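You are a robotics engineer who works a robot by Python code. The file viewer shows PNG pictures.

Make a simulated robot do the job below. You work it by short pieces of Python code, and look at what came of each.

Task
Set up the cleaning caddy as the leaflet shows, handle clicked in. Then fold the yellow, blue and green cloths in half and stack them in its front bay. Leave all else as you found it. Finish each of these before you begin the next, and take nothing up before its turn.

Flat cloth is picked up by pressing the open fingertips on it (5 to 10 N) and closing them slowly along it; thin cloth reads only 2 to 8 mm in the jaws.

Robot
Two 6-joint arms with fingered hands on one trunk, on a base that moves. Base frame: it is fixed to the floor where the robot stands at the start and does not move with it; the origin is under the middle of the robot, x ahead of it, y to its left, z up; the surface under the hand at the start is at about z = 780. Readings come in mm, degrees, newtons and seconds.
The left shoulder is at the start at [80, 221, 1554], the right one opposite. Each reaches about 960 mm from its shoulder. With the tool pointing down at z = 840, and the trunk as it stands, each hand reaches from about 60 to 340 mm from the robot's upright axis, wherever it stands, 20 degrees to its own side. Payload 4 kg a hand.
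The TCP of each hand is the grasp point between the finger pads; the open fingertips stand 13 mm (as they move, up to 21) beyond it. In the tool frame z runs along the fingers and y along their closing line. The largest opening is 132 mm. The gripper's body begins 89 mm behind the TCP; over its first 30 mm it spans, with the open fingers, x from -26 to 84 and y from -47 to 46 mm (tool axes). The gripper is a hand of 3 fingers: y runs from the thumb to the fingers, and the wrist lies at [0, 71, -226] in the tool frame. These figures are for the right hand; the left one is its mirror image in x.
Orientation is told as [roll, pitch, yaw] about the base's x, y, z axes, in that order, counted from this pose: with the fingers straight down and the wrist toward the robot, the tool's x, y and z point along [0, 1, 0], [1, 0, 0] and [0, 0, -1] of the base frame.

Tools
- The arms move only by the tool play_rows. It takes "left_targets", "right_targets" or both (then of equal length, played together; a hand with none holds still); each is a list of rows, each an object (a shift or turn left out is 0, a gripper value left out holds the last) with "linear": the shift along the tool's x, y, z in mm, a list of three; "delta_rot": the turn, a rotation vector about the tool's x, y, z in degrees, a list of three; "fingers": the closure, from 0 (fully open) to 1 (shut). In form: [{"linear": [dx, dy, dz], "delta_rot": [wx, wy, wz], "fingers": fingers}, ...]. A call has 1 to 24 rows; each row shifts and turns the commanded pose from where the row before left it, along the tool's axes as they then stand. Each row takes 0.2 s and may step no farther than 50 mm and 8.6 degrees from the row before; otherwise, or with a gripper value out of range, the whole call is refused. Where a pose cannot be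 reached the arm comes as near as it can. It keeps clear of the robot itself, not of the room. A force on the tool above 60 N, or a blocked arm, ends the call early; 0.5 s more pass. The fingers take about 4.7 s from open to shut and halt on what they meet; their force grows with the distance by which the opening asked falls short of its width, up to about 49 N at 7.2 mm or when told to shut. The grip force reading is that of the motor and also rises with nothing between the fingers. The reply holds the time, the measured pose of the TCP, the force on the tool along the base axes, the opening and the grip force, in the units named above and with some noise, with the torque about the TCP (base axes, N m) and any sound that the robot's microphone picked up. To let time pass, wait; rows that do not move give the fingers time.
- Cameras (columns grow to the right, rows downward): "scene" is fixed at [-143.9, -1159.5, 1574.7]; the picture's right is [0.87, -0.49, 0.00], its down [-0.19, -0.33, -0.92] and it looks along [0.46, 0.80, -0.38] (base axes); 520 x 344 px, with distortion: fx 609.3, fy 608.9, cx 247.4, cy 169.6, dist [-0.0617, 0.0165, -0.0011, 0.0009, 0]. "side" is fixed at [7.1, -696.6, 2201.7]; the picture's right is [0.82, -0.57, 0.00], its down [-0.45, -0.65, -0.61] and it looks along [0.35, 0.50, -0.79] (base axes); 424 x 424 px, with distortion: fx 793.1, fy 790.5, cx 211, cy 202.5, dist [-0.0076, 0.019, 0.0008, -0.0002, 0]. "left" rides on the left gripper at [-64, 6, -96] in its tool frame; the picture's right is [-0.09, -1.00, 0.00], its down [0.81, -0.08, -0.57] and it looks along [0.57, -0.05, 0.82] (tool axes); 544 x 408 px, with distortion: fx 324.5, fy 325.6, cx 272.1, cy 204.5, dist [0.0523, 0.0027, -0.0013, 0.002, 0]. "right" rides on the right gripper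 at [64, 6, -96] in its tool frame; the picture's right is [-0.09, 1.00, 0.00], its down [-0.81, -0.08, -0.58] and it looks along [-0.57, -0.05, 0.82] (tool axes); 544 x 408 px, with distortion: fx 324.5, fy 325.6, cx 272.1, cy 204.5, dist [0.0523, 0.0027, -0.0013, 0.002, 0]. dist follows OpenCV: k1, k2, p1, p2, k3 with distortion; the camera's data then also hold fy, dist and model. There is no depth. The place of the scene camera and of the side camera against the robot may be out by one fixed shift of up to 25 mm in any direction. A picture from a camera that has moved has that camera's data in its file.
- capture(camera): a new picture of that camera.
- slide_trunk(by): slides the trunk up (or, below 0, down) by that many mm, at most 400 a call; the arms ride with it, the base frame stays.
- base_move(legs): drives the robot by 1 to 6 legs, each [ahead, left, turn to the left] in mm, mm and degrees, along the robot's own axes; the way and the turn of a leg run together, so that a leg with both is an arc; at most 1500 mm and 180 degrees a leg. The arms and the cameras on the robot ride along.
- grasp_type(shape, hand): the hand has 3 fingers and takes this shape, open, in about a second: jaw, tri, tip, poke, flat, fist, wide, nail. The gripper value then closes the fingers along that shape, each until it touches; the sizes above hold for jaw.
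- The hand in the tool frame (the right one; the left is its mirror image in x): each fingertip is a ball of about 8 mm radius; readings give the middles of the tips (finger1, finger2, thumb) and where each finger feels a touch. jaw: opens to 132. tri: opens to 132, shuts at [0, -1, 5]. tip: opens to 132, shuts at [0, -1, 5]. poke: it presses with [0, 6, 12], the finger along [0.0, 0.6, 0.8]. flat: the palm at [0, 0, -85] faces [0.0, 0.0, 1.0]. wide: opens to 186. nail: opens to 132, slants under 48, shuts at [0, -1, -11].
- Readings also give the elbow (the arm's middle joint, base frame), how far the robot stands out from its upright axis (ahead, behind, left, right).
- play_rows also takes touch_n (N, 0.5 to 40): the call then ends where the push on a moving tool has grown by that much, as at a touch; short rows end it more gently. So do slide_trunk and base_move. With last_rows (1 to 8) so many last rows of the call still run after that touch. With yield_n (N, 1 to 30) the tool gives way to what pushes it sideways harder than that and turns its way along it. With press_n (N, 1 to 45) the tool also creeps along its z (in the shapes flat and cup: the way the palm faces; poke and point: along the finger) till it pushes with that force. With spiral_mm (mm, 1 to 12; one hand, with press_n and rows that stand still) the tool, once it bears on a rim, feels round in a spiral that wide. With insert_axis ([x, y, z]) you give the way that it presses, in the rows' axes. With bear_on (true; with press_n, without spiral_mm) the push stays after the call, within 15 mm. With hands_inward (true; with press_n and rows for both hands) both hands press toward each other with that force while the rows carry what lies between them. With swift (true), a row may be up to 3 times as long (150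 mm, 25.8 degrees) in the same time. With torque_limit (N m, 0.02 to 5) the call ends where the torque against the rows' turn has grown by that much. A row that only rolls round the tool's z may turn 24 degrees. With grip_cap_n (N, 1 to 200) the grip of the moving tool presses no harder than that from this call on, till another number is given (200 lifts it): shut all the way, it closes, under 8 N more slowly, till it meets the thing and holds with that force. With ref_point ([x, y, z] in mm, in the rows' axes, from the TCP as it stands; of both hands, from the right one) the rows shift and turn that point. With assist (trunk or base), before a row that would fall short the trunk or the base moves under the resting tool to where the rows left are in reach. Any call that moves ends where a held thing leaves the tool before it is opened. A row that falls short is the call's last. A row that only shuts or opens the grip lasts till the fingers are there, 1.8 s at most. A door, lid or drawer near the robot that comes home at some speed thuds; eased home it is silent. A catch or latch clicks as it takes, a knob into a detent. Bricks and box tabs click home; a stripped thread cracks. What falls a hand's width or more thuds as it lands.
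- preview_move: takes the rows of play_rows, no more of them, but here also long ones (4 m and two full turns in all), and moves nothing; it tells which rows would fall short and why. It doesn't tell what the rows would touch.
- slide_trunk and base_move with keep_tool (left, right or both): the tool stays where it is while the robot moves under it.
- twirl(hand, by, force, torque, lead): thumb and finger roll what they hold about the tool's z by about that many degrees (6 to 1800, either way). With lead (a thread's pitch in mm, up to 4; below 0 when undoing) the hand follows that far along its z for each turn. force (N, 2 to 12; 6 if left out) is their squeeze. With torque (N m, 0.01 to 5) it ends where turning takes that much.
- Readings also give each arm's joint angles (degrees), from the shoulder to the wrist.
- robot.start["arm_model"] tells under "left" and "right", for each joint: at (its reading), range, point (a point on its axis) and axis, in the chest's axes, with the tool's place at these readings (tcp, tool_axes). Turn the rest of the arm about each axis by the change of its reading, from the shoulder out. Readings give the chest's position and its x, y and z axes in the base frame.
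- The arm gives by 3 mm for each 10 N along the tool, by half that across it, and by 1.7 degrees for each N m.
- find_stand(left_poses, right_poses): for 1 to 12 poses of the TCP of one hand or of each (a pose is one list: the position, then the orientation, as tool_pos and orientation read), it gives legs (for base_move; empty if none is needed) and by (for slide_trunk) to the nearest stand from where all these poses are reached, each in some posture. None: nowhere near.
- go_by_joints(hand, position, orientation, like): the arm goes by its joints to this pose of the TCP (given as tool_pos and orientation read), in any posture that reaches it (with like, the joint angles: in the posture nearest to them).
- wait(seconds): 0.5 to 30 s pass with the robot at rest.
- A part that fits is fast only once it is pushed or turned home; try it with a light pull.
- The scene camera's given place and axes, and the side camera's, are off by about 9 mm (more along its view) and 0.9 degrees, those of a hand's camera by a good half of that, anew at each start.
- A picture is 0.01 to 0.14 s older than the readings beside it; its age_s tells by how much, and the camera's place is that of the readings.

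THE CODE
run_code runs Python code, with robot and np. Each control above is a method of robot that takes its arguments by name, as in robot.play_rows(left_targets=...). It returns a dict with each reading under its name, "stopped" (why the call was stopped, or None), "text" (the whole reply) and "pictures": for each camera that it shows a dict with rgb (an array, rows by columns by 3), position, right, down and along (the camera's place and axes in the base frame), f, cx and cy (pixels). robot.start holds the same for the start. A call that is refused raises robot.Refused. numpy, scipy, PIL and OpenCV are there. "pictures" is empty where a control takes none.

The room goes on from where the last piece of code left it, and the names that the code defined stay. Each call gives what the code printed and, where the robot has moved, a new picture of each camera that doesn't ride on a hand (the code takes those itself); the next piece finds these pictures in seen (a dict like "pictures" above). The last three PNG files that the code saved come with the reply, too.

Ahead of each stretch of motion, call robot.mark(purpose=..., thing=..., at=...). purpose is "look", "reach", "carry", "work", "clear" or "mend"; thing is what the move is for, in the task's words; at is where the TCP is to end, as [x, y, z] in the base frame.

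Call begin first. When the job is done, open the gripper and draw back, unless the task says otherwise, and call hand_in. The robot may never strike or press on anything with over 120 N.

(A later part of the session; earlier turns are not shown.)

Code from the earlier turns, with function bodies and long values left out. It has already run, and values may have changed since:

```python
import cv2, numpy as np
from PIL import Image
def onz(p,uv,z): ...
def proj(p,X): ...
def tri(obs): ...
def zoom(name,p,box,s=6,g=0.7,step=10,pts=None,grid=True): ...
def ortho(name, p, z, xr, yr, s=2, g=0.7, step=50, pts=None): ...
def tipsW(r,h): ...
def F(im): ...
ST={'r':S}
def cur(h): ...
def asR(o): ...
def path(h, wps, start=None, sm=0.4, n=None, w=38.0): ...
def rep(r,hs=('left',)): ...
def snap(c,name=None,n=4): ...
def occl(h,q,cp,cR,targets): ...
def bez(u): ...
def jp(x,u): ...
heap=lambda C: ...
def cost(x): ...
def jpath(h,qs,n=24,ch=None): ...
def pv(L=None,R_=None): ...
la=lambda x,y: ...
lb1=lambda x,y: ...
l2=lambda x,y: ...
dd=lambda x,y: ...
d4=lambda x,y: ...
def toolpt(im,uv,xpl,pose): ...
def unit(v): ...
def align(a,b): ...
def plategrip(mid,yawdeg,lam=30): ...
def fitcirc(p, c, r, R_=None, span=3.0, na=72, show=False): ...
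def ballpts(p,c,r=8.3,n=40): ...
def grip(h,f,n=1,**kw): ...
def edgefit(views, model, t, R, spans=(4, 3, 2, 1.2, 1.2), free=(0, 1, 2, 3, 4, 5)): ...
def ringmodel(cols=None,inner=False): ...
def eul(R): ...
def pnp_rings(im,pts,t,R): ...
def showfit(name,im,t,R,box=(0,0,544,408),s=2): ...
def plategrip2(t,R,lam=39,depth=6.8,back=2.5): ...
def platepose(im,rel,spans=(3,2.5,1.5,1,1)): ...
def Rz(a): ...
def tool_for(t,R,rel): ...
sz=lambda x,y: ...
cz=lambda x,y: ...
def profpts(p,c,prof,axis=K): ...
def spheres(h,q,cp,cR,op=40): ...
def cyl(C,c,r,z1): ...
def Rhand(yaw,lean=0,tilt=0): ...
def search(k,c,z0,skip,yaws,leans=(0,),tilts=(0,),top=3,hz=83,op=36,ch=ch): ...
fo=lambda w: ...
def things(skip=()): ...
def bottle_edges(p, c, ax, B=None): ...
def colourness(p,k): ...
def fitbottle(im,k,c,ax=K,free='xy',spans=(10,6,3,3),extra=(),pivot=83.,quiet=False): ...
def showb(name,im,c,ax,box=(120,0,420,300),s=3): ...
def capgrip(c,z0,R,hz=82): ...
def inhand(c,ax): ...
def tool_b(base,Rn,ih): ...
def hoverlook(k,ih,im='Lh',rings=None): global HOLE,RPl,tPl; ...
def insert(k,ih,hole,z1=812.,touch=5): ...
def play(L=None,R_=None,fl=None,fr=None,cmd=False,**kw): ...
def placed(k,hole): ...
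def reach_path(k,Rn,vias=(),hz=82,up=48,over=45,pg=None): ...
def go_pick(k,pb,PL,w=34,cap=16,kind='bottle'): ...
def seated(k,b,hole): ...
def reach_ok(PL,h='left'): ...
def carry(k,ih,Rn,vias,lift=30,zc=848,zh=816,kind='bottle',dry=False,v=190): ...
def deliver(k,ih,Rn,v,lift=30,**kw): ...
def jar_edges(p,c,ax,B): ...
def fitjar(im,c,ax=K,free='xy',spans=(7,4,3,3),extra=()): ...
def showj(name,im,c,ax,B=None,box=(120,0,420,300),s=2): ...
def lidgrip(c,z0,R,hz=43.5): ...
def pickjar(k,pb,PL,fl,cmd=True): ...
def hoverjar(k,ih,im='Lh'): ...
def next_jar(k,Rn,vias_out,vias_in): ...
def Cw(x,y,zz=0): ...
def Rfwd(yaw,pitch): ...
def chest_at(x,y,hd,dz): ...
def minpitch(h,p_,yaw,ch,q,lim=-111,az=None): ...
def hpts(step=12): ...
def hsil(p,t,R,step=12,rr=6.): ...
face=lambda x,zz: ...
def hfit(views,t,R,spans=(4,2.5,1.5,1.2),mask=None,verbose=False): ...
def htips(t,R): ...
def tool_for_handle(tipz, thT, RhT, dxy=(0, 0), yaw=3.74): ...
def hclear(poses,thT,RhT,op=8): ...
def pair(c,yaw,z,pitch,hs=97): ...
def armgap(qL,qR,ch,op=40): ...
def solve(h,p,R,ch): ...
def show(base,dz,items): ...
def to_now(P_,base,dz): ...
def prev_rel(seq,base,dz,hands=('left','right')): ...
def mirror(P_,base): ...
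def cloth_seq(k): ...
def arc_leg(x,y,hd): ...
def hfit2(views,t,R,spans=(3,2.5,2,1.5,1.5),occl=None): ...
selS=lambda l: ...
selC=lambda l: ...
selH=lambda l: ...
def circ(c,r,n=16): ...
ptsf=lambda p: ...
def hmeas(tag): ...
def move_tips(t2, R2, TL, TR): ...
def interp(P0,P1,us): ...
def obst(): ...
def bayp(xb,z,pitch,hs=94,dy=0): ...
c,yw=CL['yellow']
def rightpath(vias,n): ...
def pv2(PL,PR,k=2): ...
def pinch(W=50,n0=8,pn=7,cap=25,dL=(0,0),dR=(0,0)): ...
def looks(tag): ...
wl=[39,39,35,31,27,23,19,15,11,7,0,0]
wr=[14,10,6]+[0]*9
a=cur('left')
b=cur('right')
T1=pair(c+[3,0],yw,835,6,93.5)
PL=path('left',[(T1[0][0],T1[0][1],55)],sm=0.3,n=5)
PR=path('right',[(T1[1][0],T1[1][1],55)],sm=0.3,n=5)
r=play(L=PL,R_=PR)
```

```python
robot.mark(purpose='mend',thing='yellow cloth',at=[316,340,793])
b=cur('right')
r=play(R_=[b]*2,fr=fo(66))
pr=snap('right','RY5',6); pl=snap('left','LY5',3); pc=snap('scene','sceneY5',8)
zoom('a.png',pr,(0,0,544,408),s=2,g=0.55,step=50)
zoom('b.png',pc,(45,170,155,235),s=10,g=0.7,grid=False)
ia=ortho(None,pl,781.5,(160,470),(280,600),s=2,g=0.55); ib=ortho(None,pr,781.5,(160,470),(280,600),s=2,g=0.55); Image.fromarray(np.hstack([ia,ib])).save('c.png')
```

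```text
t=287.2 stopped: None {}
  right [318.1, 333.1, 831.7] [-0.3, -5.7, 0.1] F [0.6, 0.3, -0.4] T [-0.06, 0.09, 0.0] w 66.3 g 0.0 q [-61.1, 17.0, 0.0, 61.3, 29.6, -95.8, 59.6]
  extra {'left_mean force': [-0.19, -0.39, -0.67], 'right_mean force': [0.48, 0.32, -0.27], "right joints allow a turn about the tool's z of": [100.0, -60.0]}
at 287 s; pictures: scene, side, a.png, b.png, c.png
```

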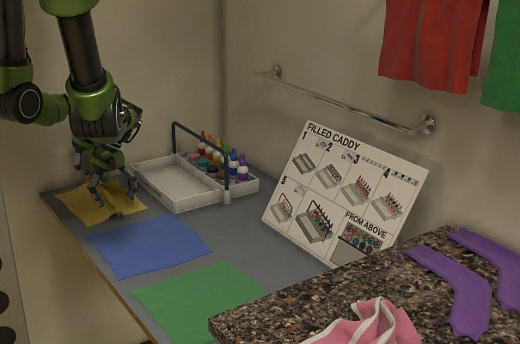

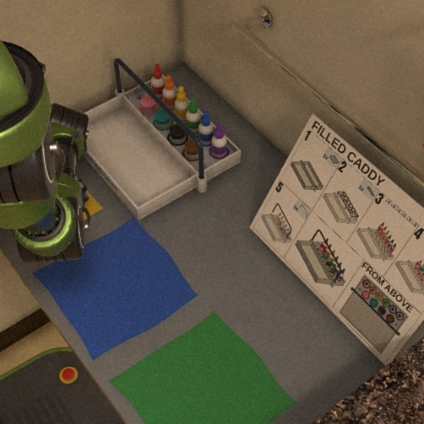

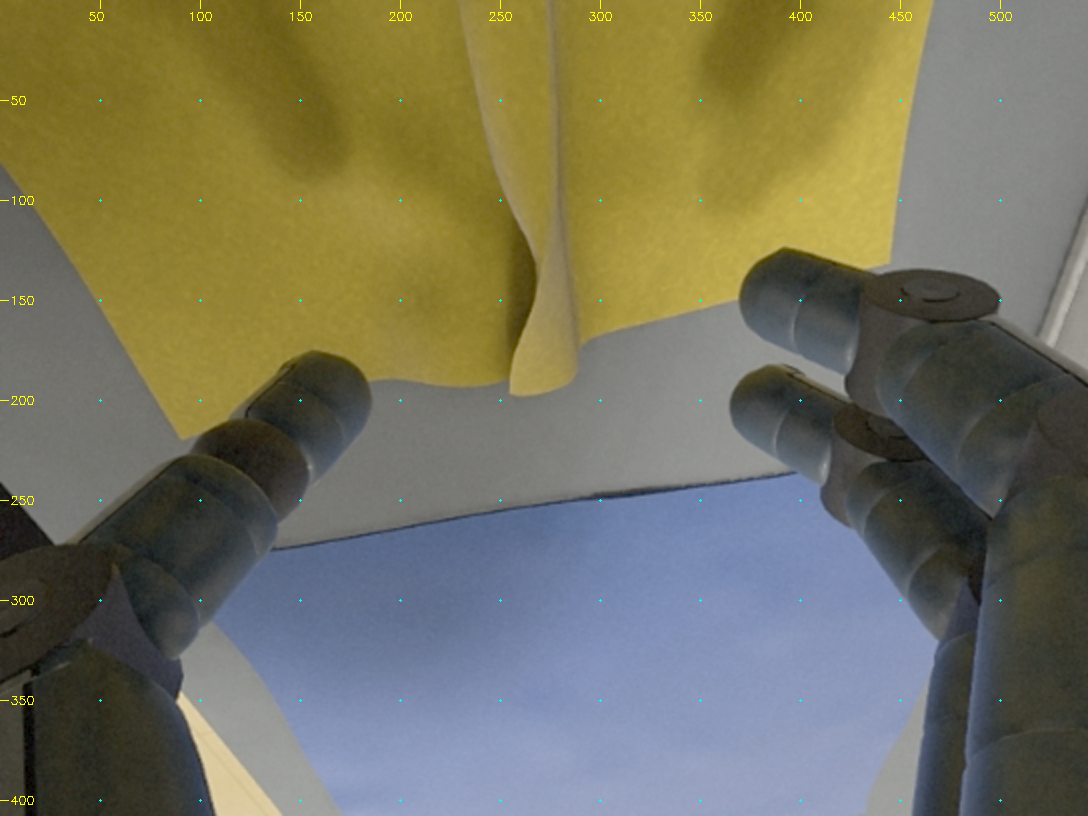

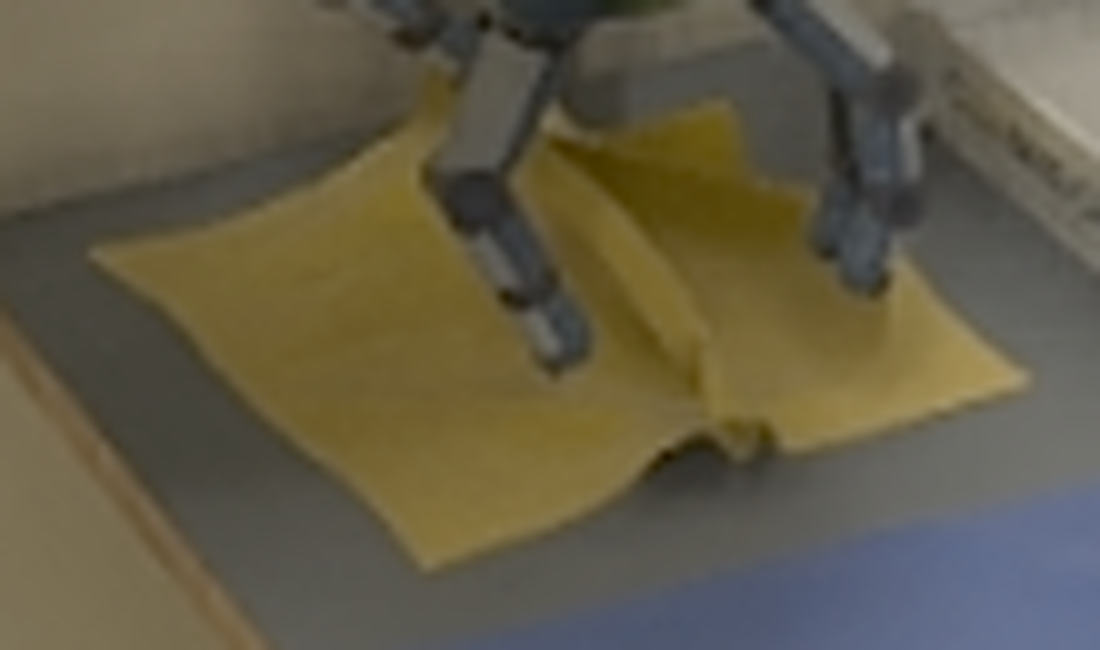

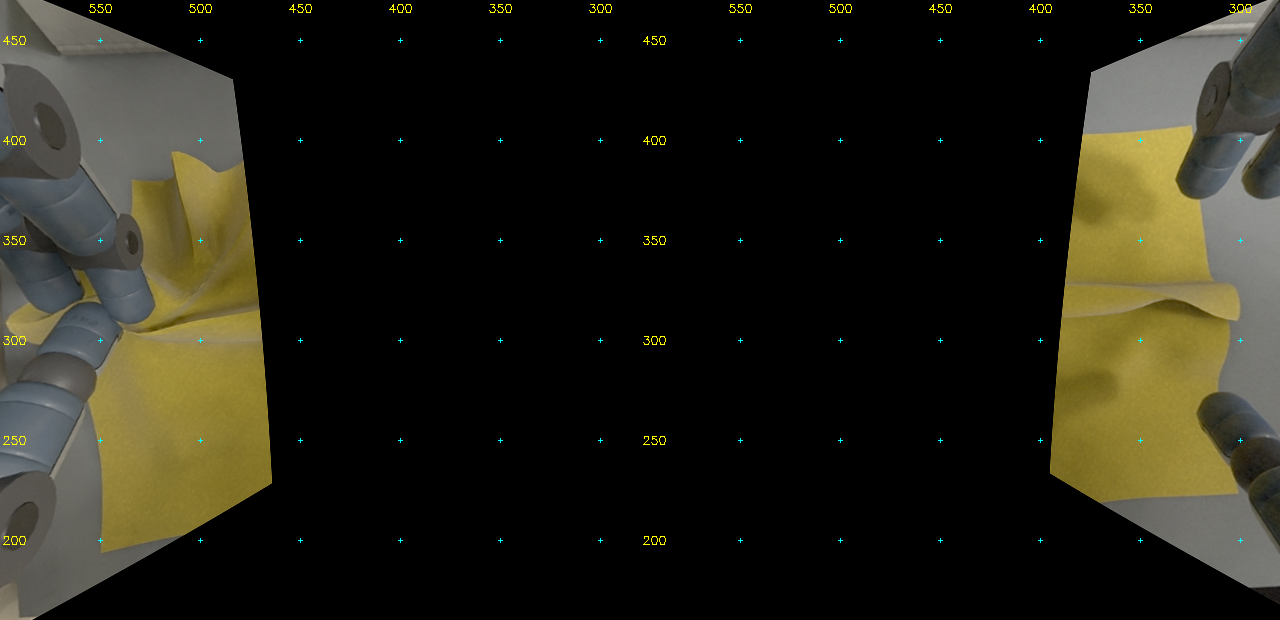

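```python
zoom('a.png',pl,(0,0,544,300),s=2,g=0.55,step=25)
zoom('b.png',pc,(50,170,130,215),s=13,g=0.7,step=5)
ortho('c.png',pc,781.5,(160,470),(280,600),s=3,g=0.7)
```

```text
at 287 s; pictures: a.png, b.png, c.png
```

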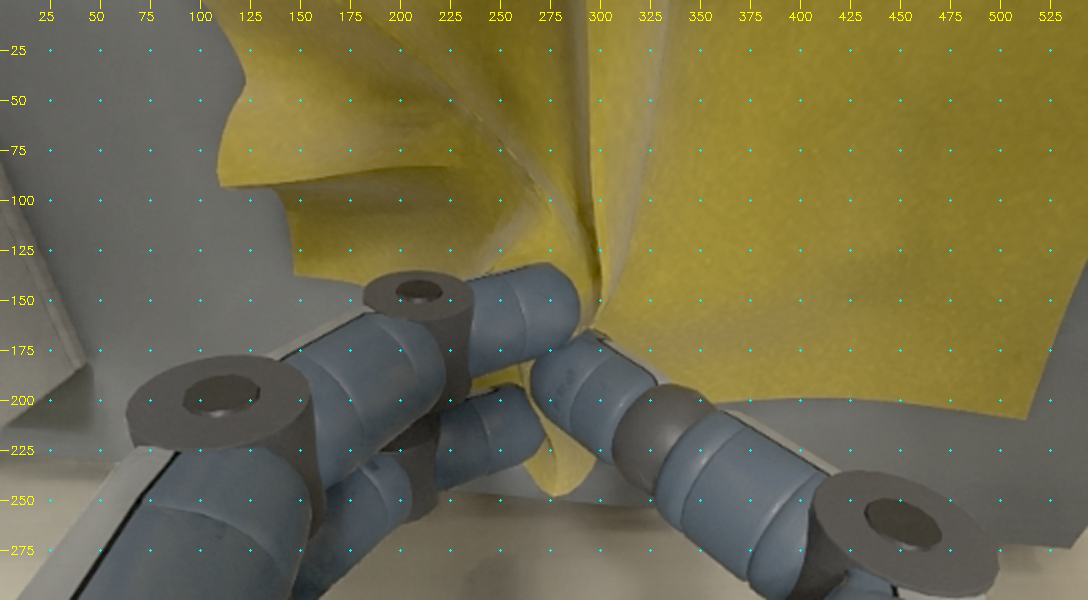

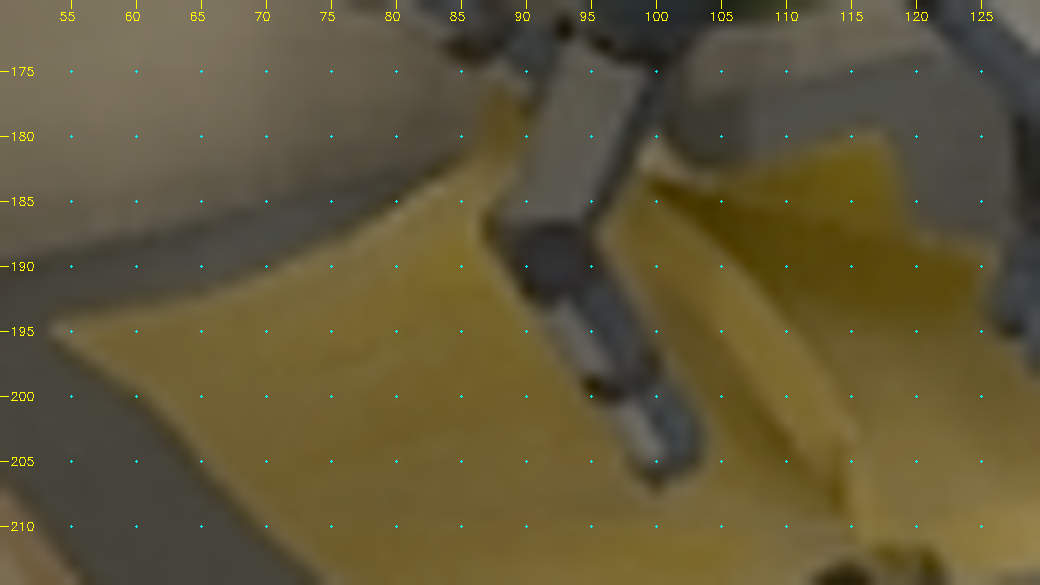

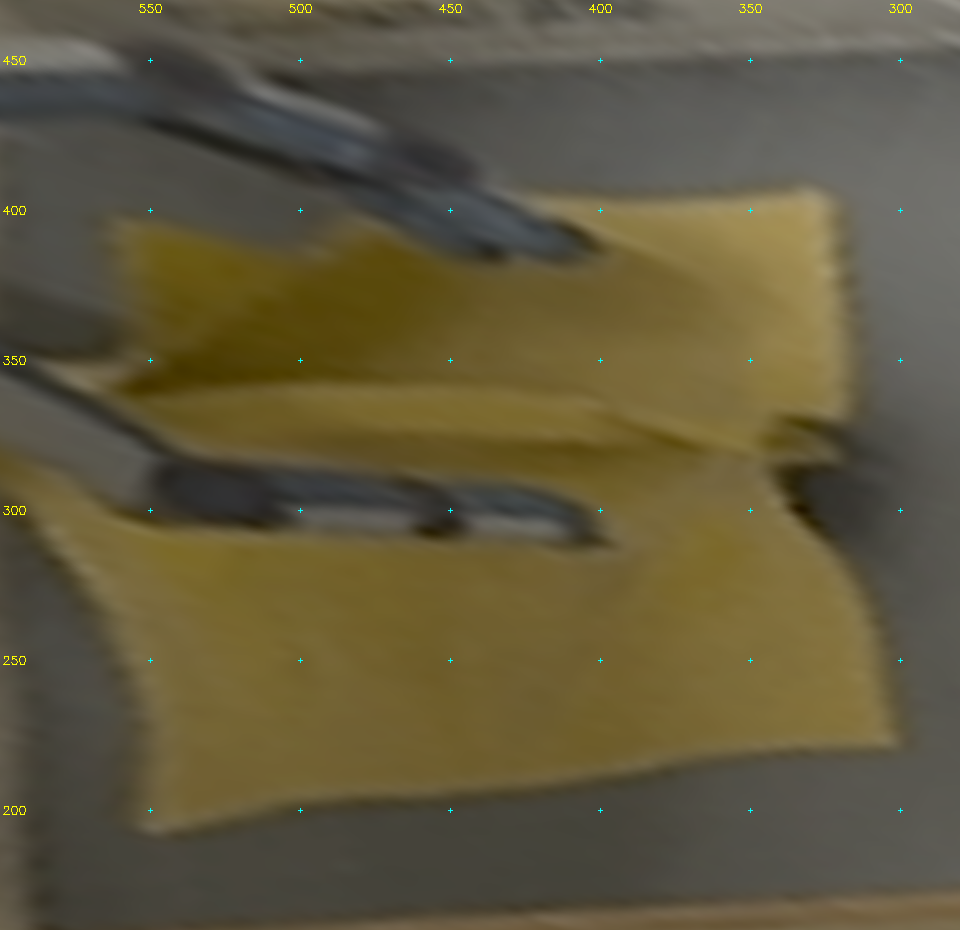

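```python
A_,e=tri([(pl,(513,208.5)),(pc,(53.3,194.7))]); print('near-left',A_.round(1),e)
B_,e=tri([(pl,(147,137)),(pc,(117.5,179.5))]); print('far-left',B_.round(1),e)
C_,e=tri([(pl,(277,247)),(pc,(88.5,176))]); print('crest end',C_.round(1),e)
print(np.linalg.norm(A_-C_),np.linalg.norm(B_-C_))
D_,e=tri([(pr,(256,196)),(pc,(119.5,215.5))]); print('right pleat tip',D_.round(1),e)
print(onz(pr,(90,219),782),onz(pr,(444,132),782))
print(tipsW(ST['r'],'left').round(1))
for tag in('Y1','Y2','Y3'):
    ortho(None,F('side'+tag),781.5,(160,470),(280,600),s=2)
Image.fromarray(np.hstack([ortho(None,F('scene'+t_),781.5,(160,470),(280,600),s=1.6) for t_ in('Y1','Y2','Y3')])).save('a.png')
zoom('b.png',F('RY1'),(130,30,430,280),s=3,g=0.5,grid=False); zoom('c.png',F('RY2'),(130,30,430,280),s=3,g=0.5,grid=False)
```

```text
near-left [192.8 549.9 781.6] [1.92, 0.29]
far-left [381.8 528.5 793.8] [16.26, 2.23]
crest end [309.3 569.2 810.5] [1.04, 0.17]
121.55580619101573 84.79841310014031
right pleat tip [313.2 305.7 788.7] [4.7, 0.88]
[223.8 301.6 782. ] [407.1 324.3 782. ]
[[317.4 510.5 828.1]
 [320.7 534.1 831.5]
 [308.1 522.6 830.1]]
at 287 s; pictures: a.png, b.png, c.png
```

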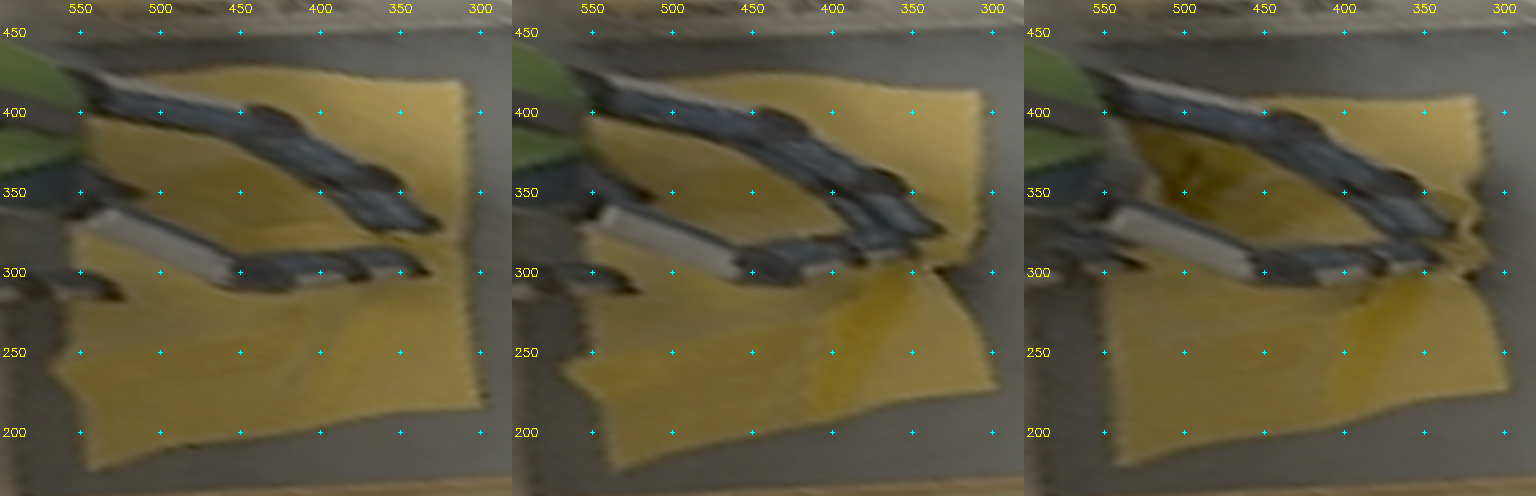

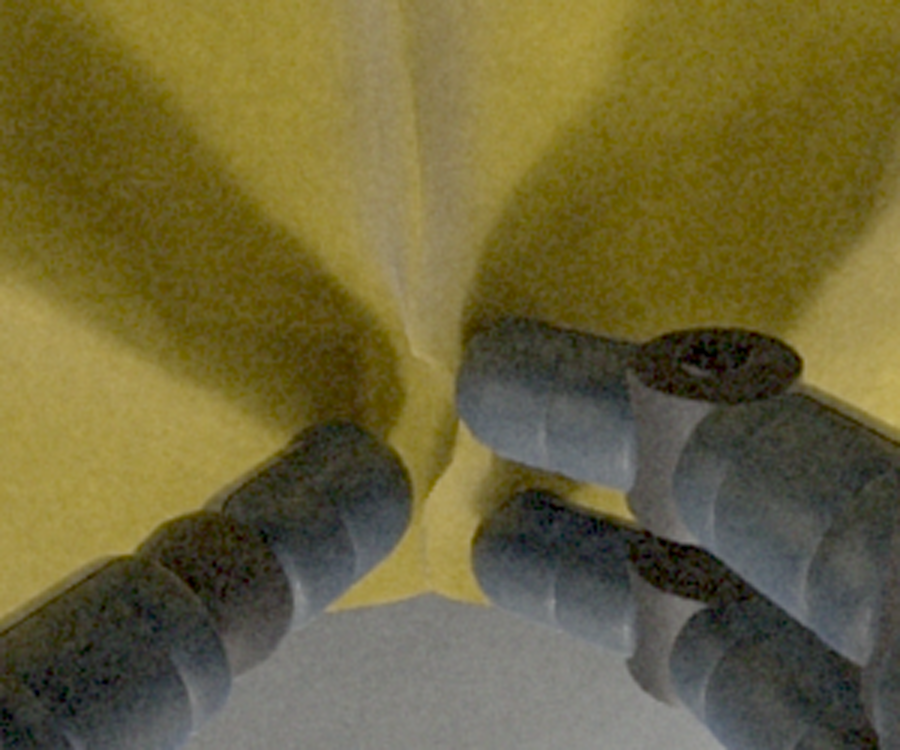

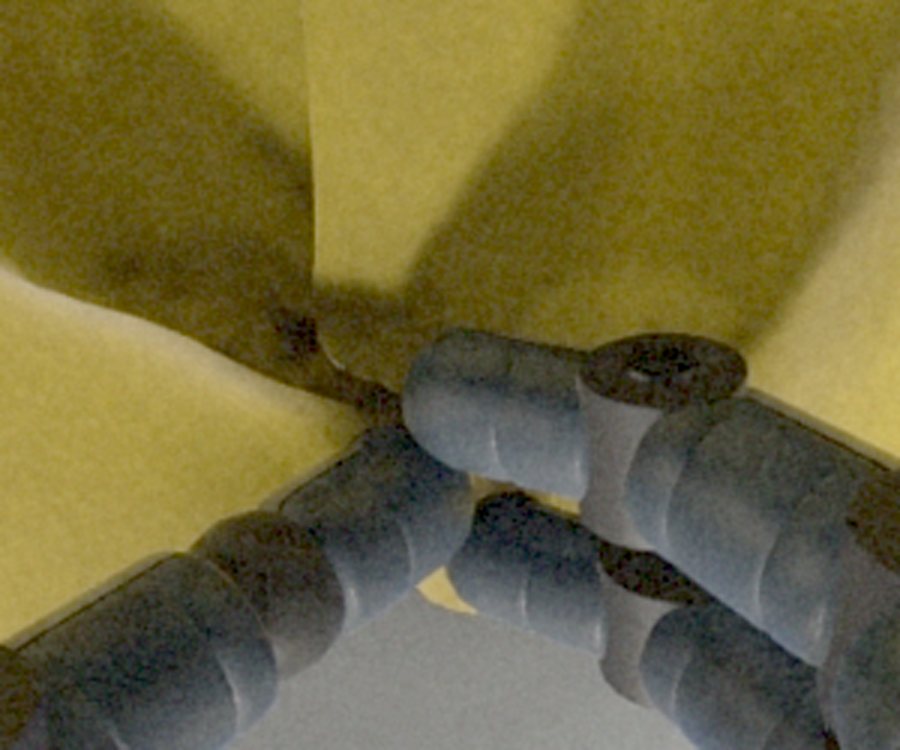

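```python
PR=path('right',[((321,338,803),Rfwd(0,2.2),50)],sm=0.3,n=5)
r=play(R_=PR,fr=fo(42))
b=cur('right'); r=play(R_=[(b[0]+[0,0,-3],b[1])]*6,fr=[fo(42)]*5+[fo(88)],press_n=5); print(r['right_fingertips'])
pr=snap('right','RY6',4); pc=snap('scene','sceneY6',6)
zoom('a.png',pr,(0,0,544,408),s=2,g=0.55,step=50)
zoom('b.png',pc,(45,170,155,235),s=10,g=0.7,grid=False)
ortho('c.png',pc,781.5,(160,470),(280,600),s=3,g=0.7)
```

```text
t=288.7 stopped: None {}
  right [320.5, 338.0, 802.8] [0.0, -2.5, 0.2] F [0.3, 0.2, 0.0] T [-0.05, 0.05, 0.01] w 41.1 g 0.0 q [-59.7, 21.9, 0.0, 48.2, 31.7, -91.0, 54.2]
  extra {"right joints allow a turn about the tool's z of": [100.0, -80.0]}
t=291.0 stopped: None {}
  right [320.3, 338.1, 794.7] [-0.1, -2.0, 0.3] F [-2.0, 0.3, 2.1] T [-0.05, 0.24, 0.01] w 89.8 g 0.1 q [-59.5, 23.3, 0.0, 44.3, 32.0, -89.4, 52.8]
  extra {'left_mean force': [-0.12, -0.33, -0.67], 'right_mean force': [0.15, -0.24, 2.33], "right joints allow a turn about the tool's z of": [100.0, -90.0]}
[[12.4, 51.8, 4.8], [-12.7, 52.1, 4.8], [0.0, -58.4, 3.0]]
at 291 s; pictures: scene, side, a.png, b.png, c.png
```

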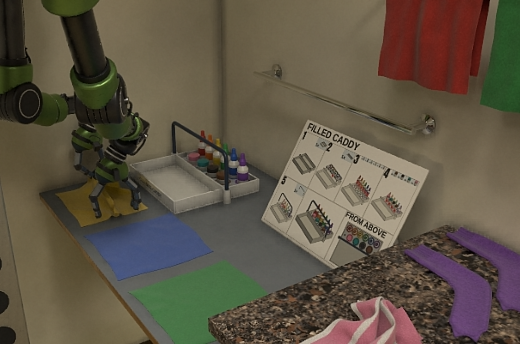

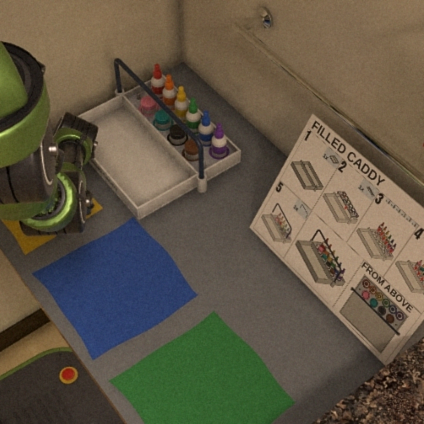

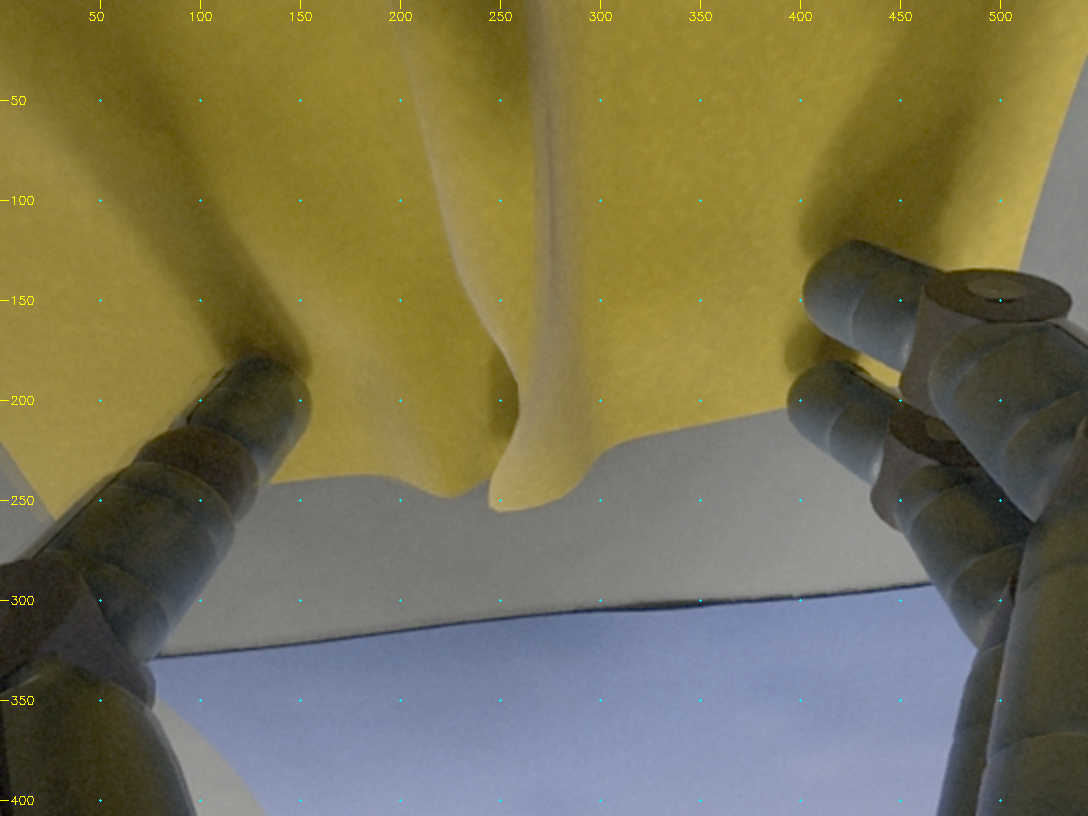

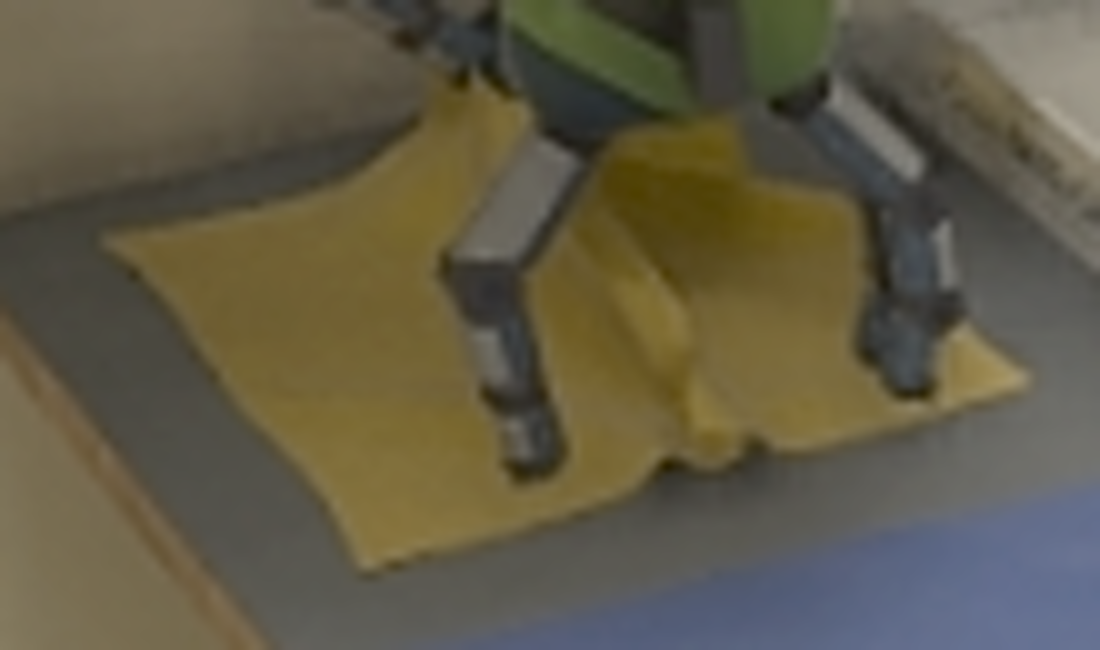

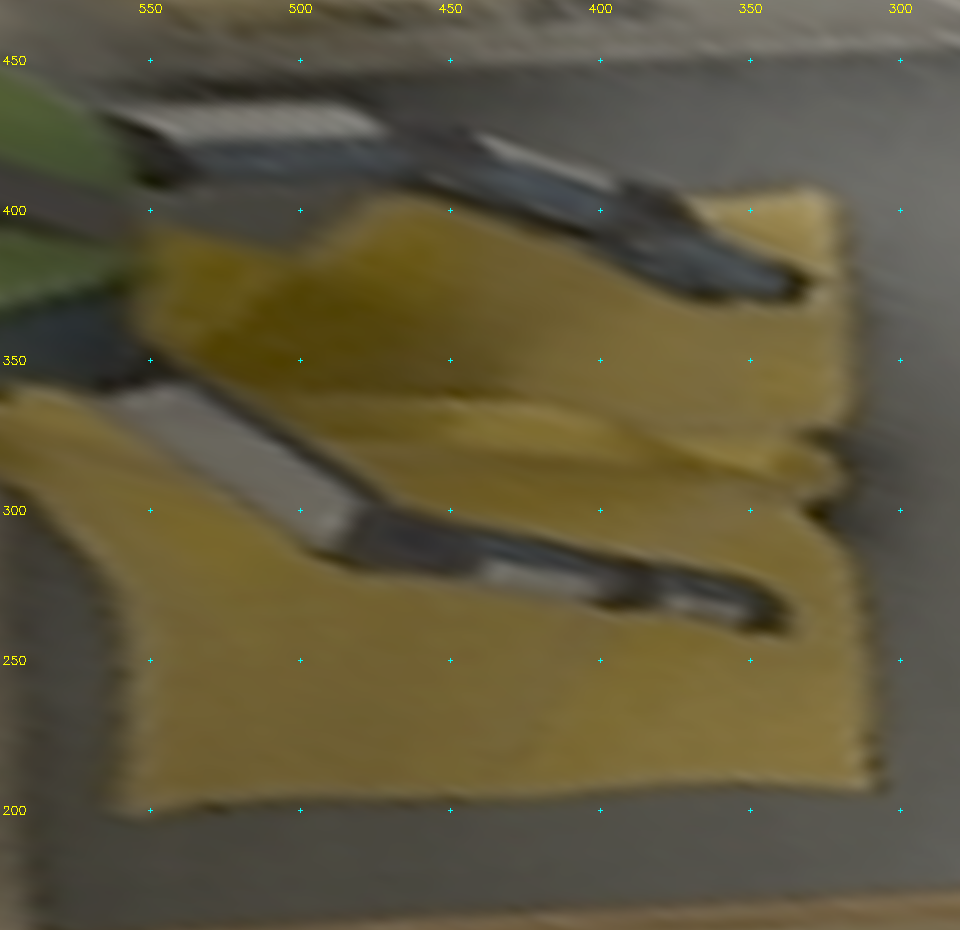

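```python
b=cur('right'); Rn=Rfwd(0,-1.0)
PR=[(b[0]+[0,0,0.5],Rn)]*3+[(b[0]+[d,0,0.5],Rn) for d in(4,9,14,19,24,28,30)]
r=play(R_=PR,press_n=5); print(r['right_fingertips'])
pr=snap('right','RY7',4); pc=snap('scene','sceneY7',6)
zoom('a.png',pr,(0,0,544,408),s=2,g=0.55,step=50)
zoom('b.png',pc,(45,170,155,235),s=10,g=0.7,grid=False)
ortho('c.png',pc,781.5,(160,470),(280,600),s=3,g=0.7)
```

```text
t=294.0 stopped: None {}
  right [349.4, 338.5, 795.8] [-0.2, 0.6, -0.4] F [-4.6, 0.4, 6.2] T [-0.15, -0.21, -0.05] w 91.0 g 8.1 q [-55.7, 30.0, 0.0, 32.6, 32.6, -88.5, 47.6]
  extra {"right joints allow a turn about the tool's z of": [110.0, -10.0]}
[[12.2, 54.0, 5.1], [-12.1, 50.8, 5.9], [0.4, -54.1, 3.7]]
at 295 s; pictures: scene, side, a.png, b.png, c.png
```

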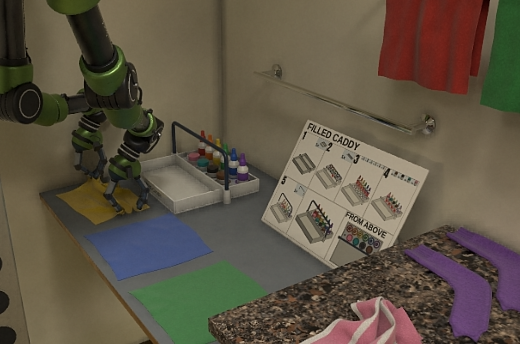

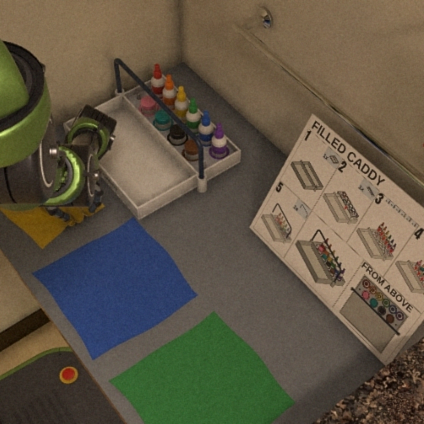

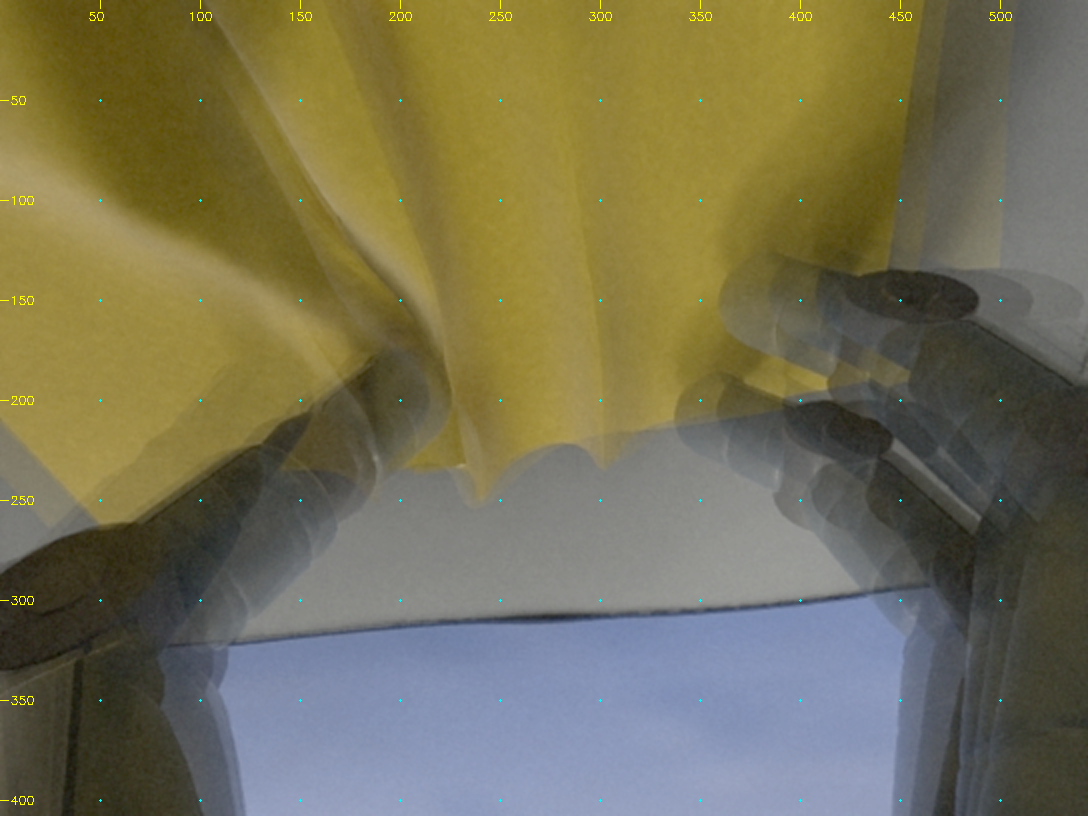

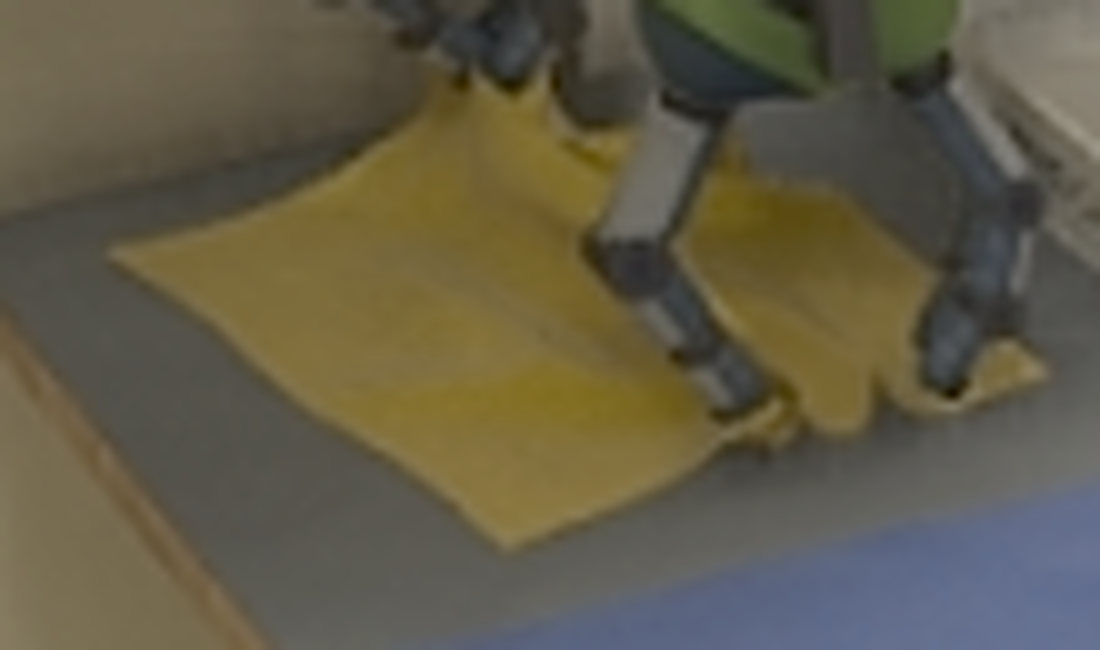

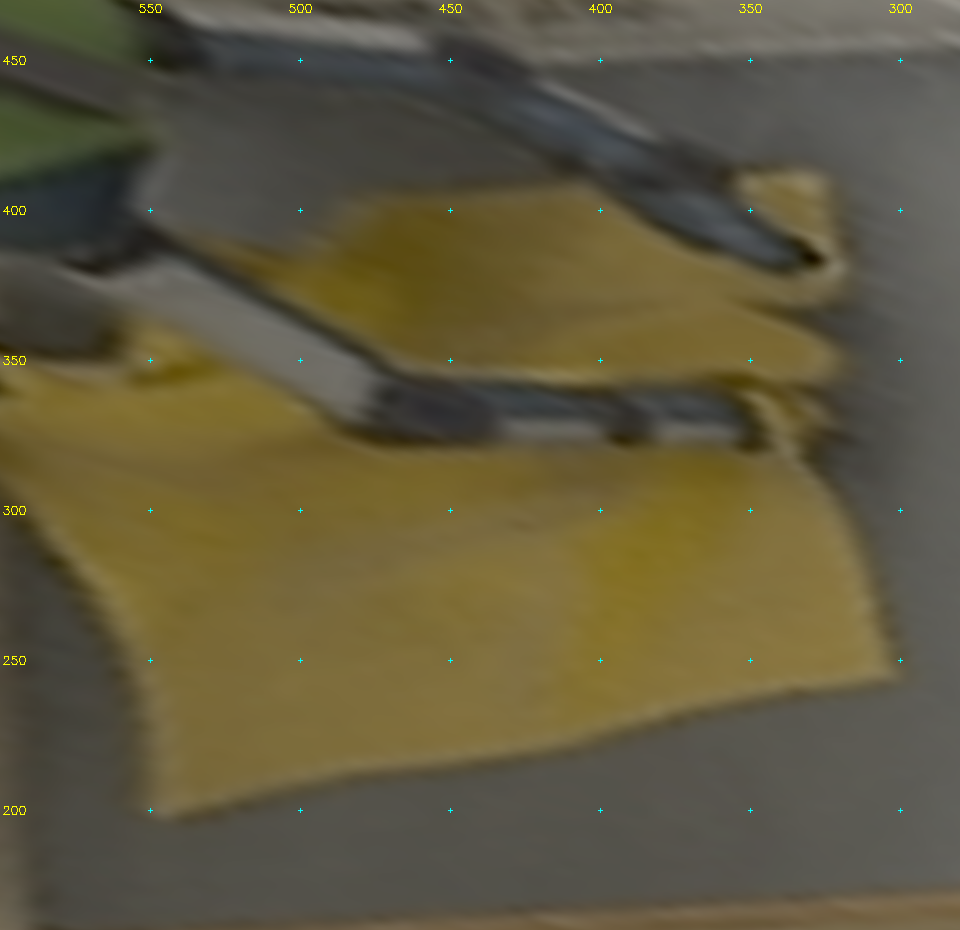

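```python
pr=snap('right','RY8',1); pc=snap('scene','sceneY8',1)
pr2=snap('right','RY8',3); print(np.abs(pr['rgb'].astype(float)-pr2['rgb']).mean())
pc=snap('scene','sceneY8',6)
zoom('a.png',pr2,(0,0,544,408),s=2,g=0.55,step=50)
zoom('b.png',pc,(45,170,155,235),s=10,g=0.7,grid=False)
print(robot.preview_move(right_targets=[{}])['text'])
```

```text
4.533842152056901
every row is in reach
right fingertips at the last pose, as now bent (base frame): [[388.0, 349.0, 789.0], [380.0, 325.0, 790.0], [324.0, 338.0, 792.0]]
at 295 s; pictures: scene, side, a.png, b.png
```

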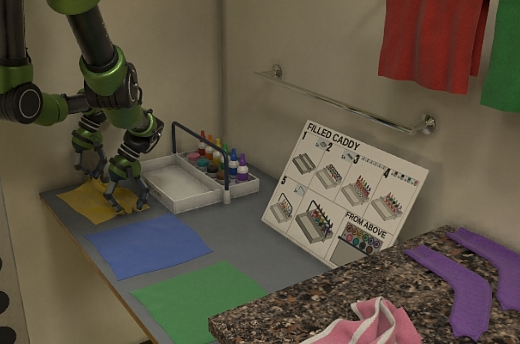

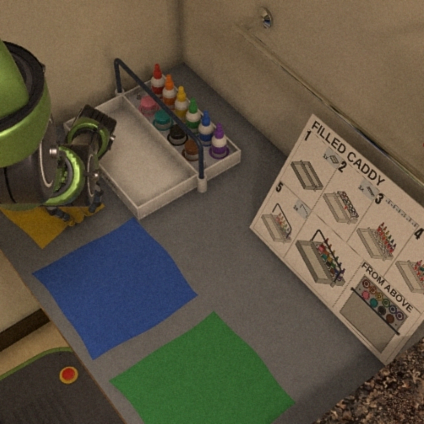

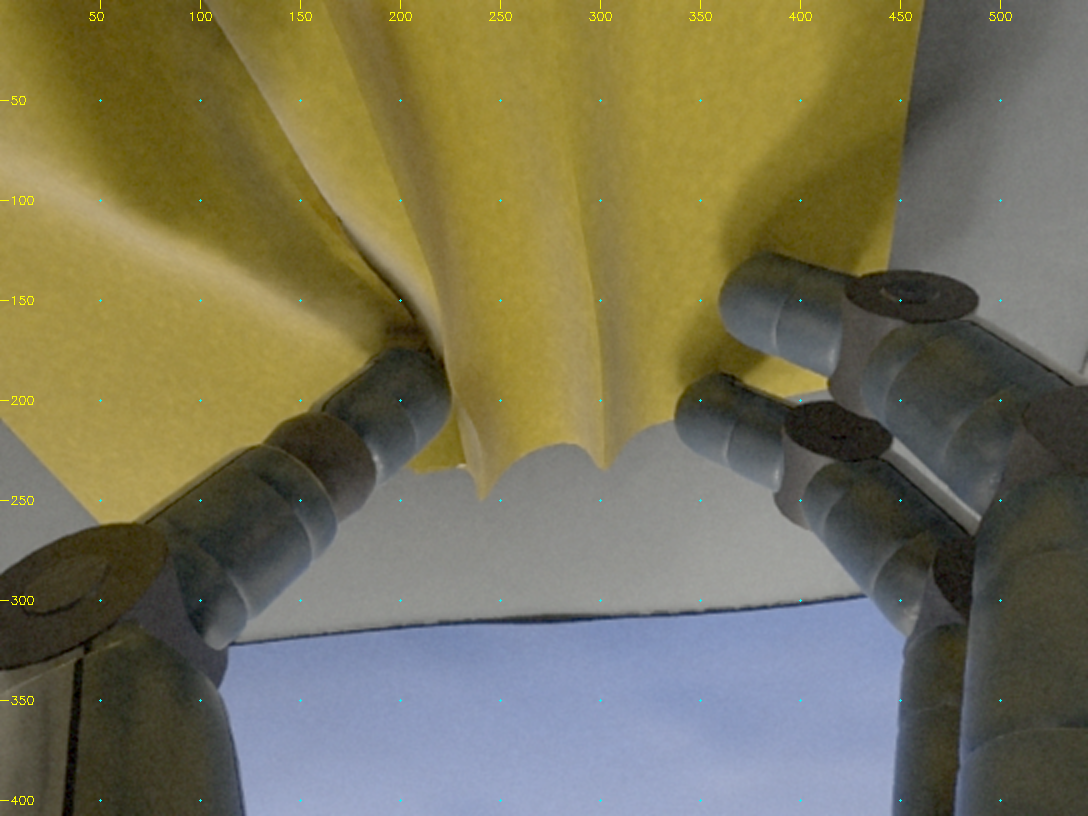

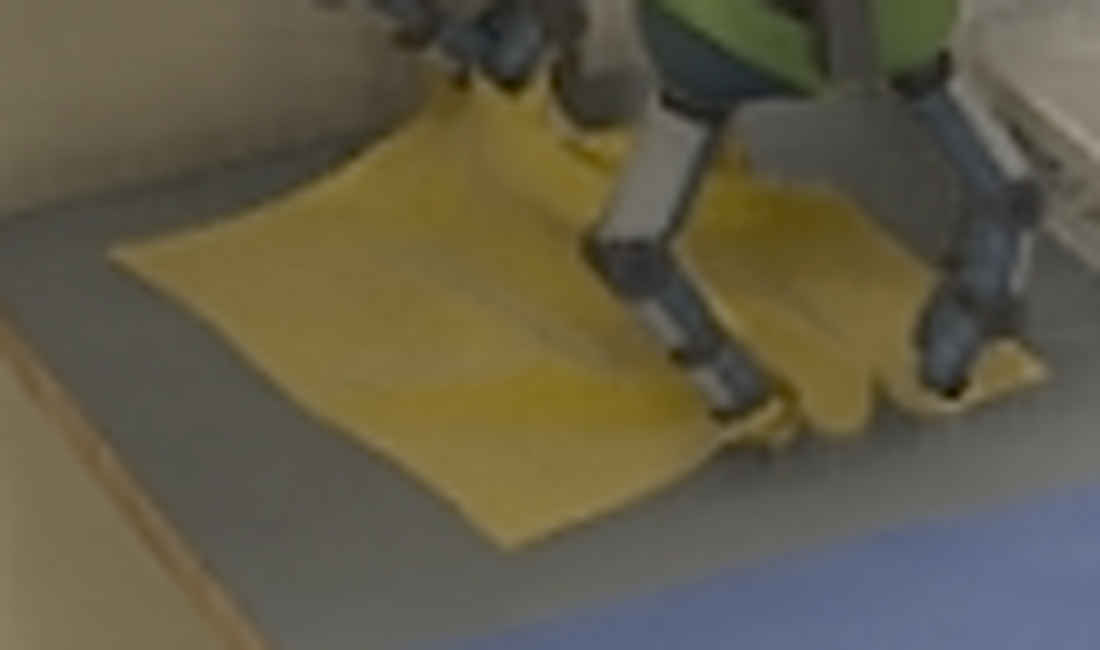

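```python
pr=F('RY8'); pc=F('sceneY8')
zoom('b.png',pc,(105,195,155,225),s=22,g=0.6,step=5)
zoom('a.png',pr,(150,100,400,280),s=4,g=0.5,step=25)
for nm,uv in(('A end',(241,249)),('B end',(302,234)),('valley',(280,222)),('near valley',(222,232))):
    print(nm,[(z,onz(pr,uv,z)[:2].round(0).tolist(),proj(pc,onz(pr,uv,z)).round(1).tolist()) for z in(783,790,797,804)])
```

```text
A end [(783, [334.0, 305.0], [126.1, 215.9]), (790, [336.0, 311.0], [125.6, 212.6]), (797, [337.0, 318.0], [125.1, 209.4]), (804, [339.0, 324.0], [124.7, 206.1])]
B end [(783, [362.0, 311.0], [134.6, 212.8]), (790, [361.0, 317.0], [133.6, 209.7]), (797, [361.0, 323.0], [132.6, 206.7]), (804, [361.0, 329.0], [131.6, 203.7])]
valley [(783, [353.0, 318.0], [130.7, 212.4]), (790, [353.0, 324.0], [130.0, 209.4]), (797, [353.0, 329.0], [129.2, 206.4]), (804, [354.0, 335.0], [128.4, 203.4])]
near valley [(783, [327.0, 315.0], [122.5, 215.0]), (790, [329.0, 321.0], [122.3, 211.8]), (797, [331.0, 327.0], [122.1, 208.6]), (804, [333.0, 333.0], [121.8, 205.4])]
at 295 s; pictures: b.png, a.png
```

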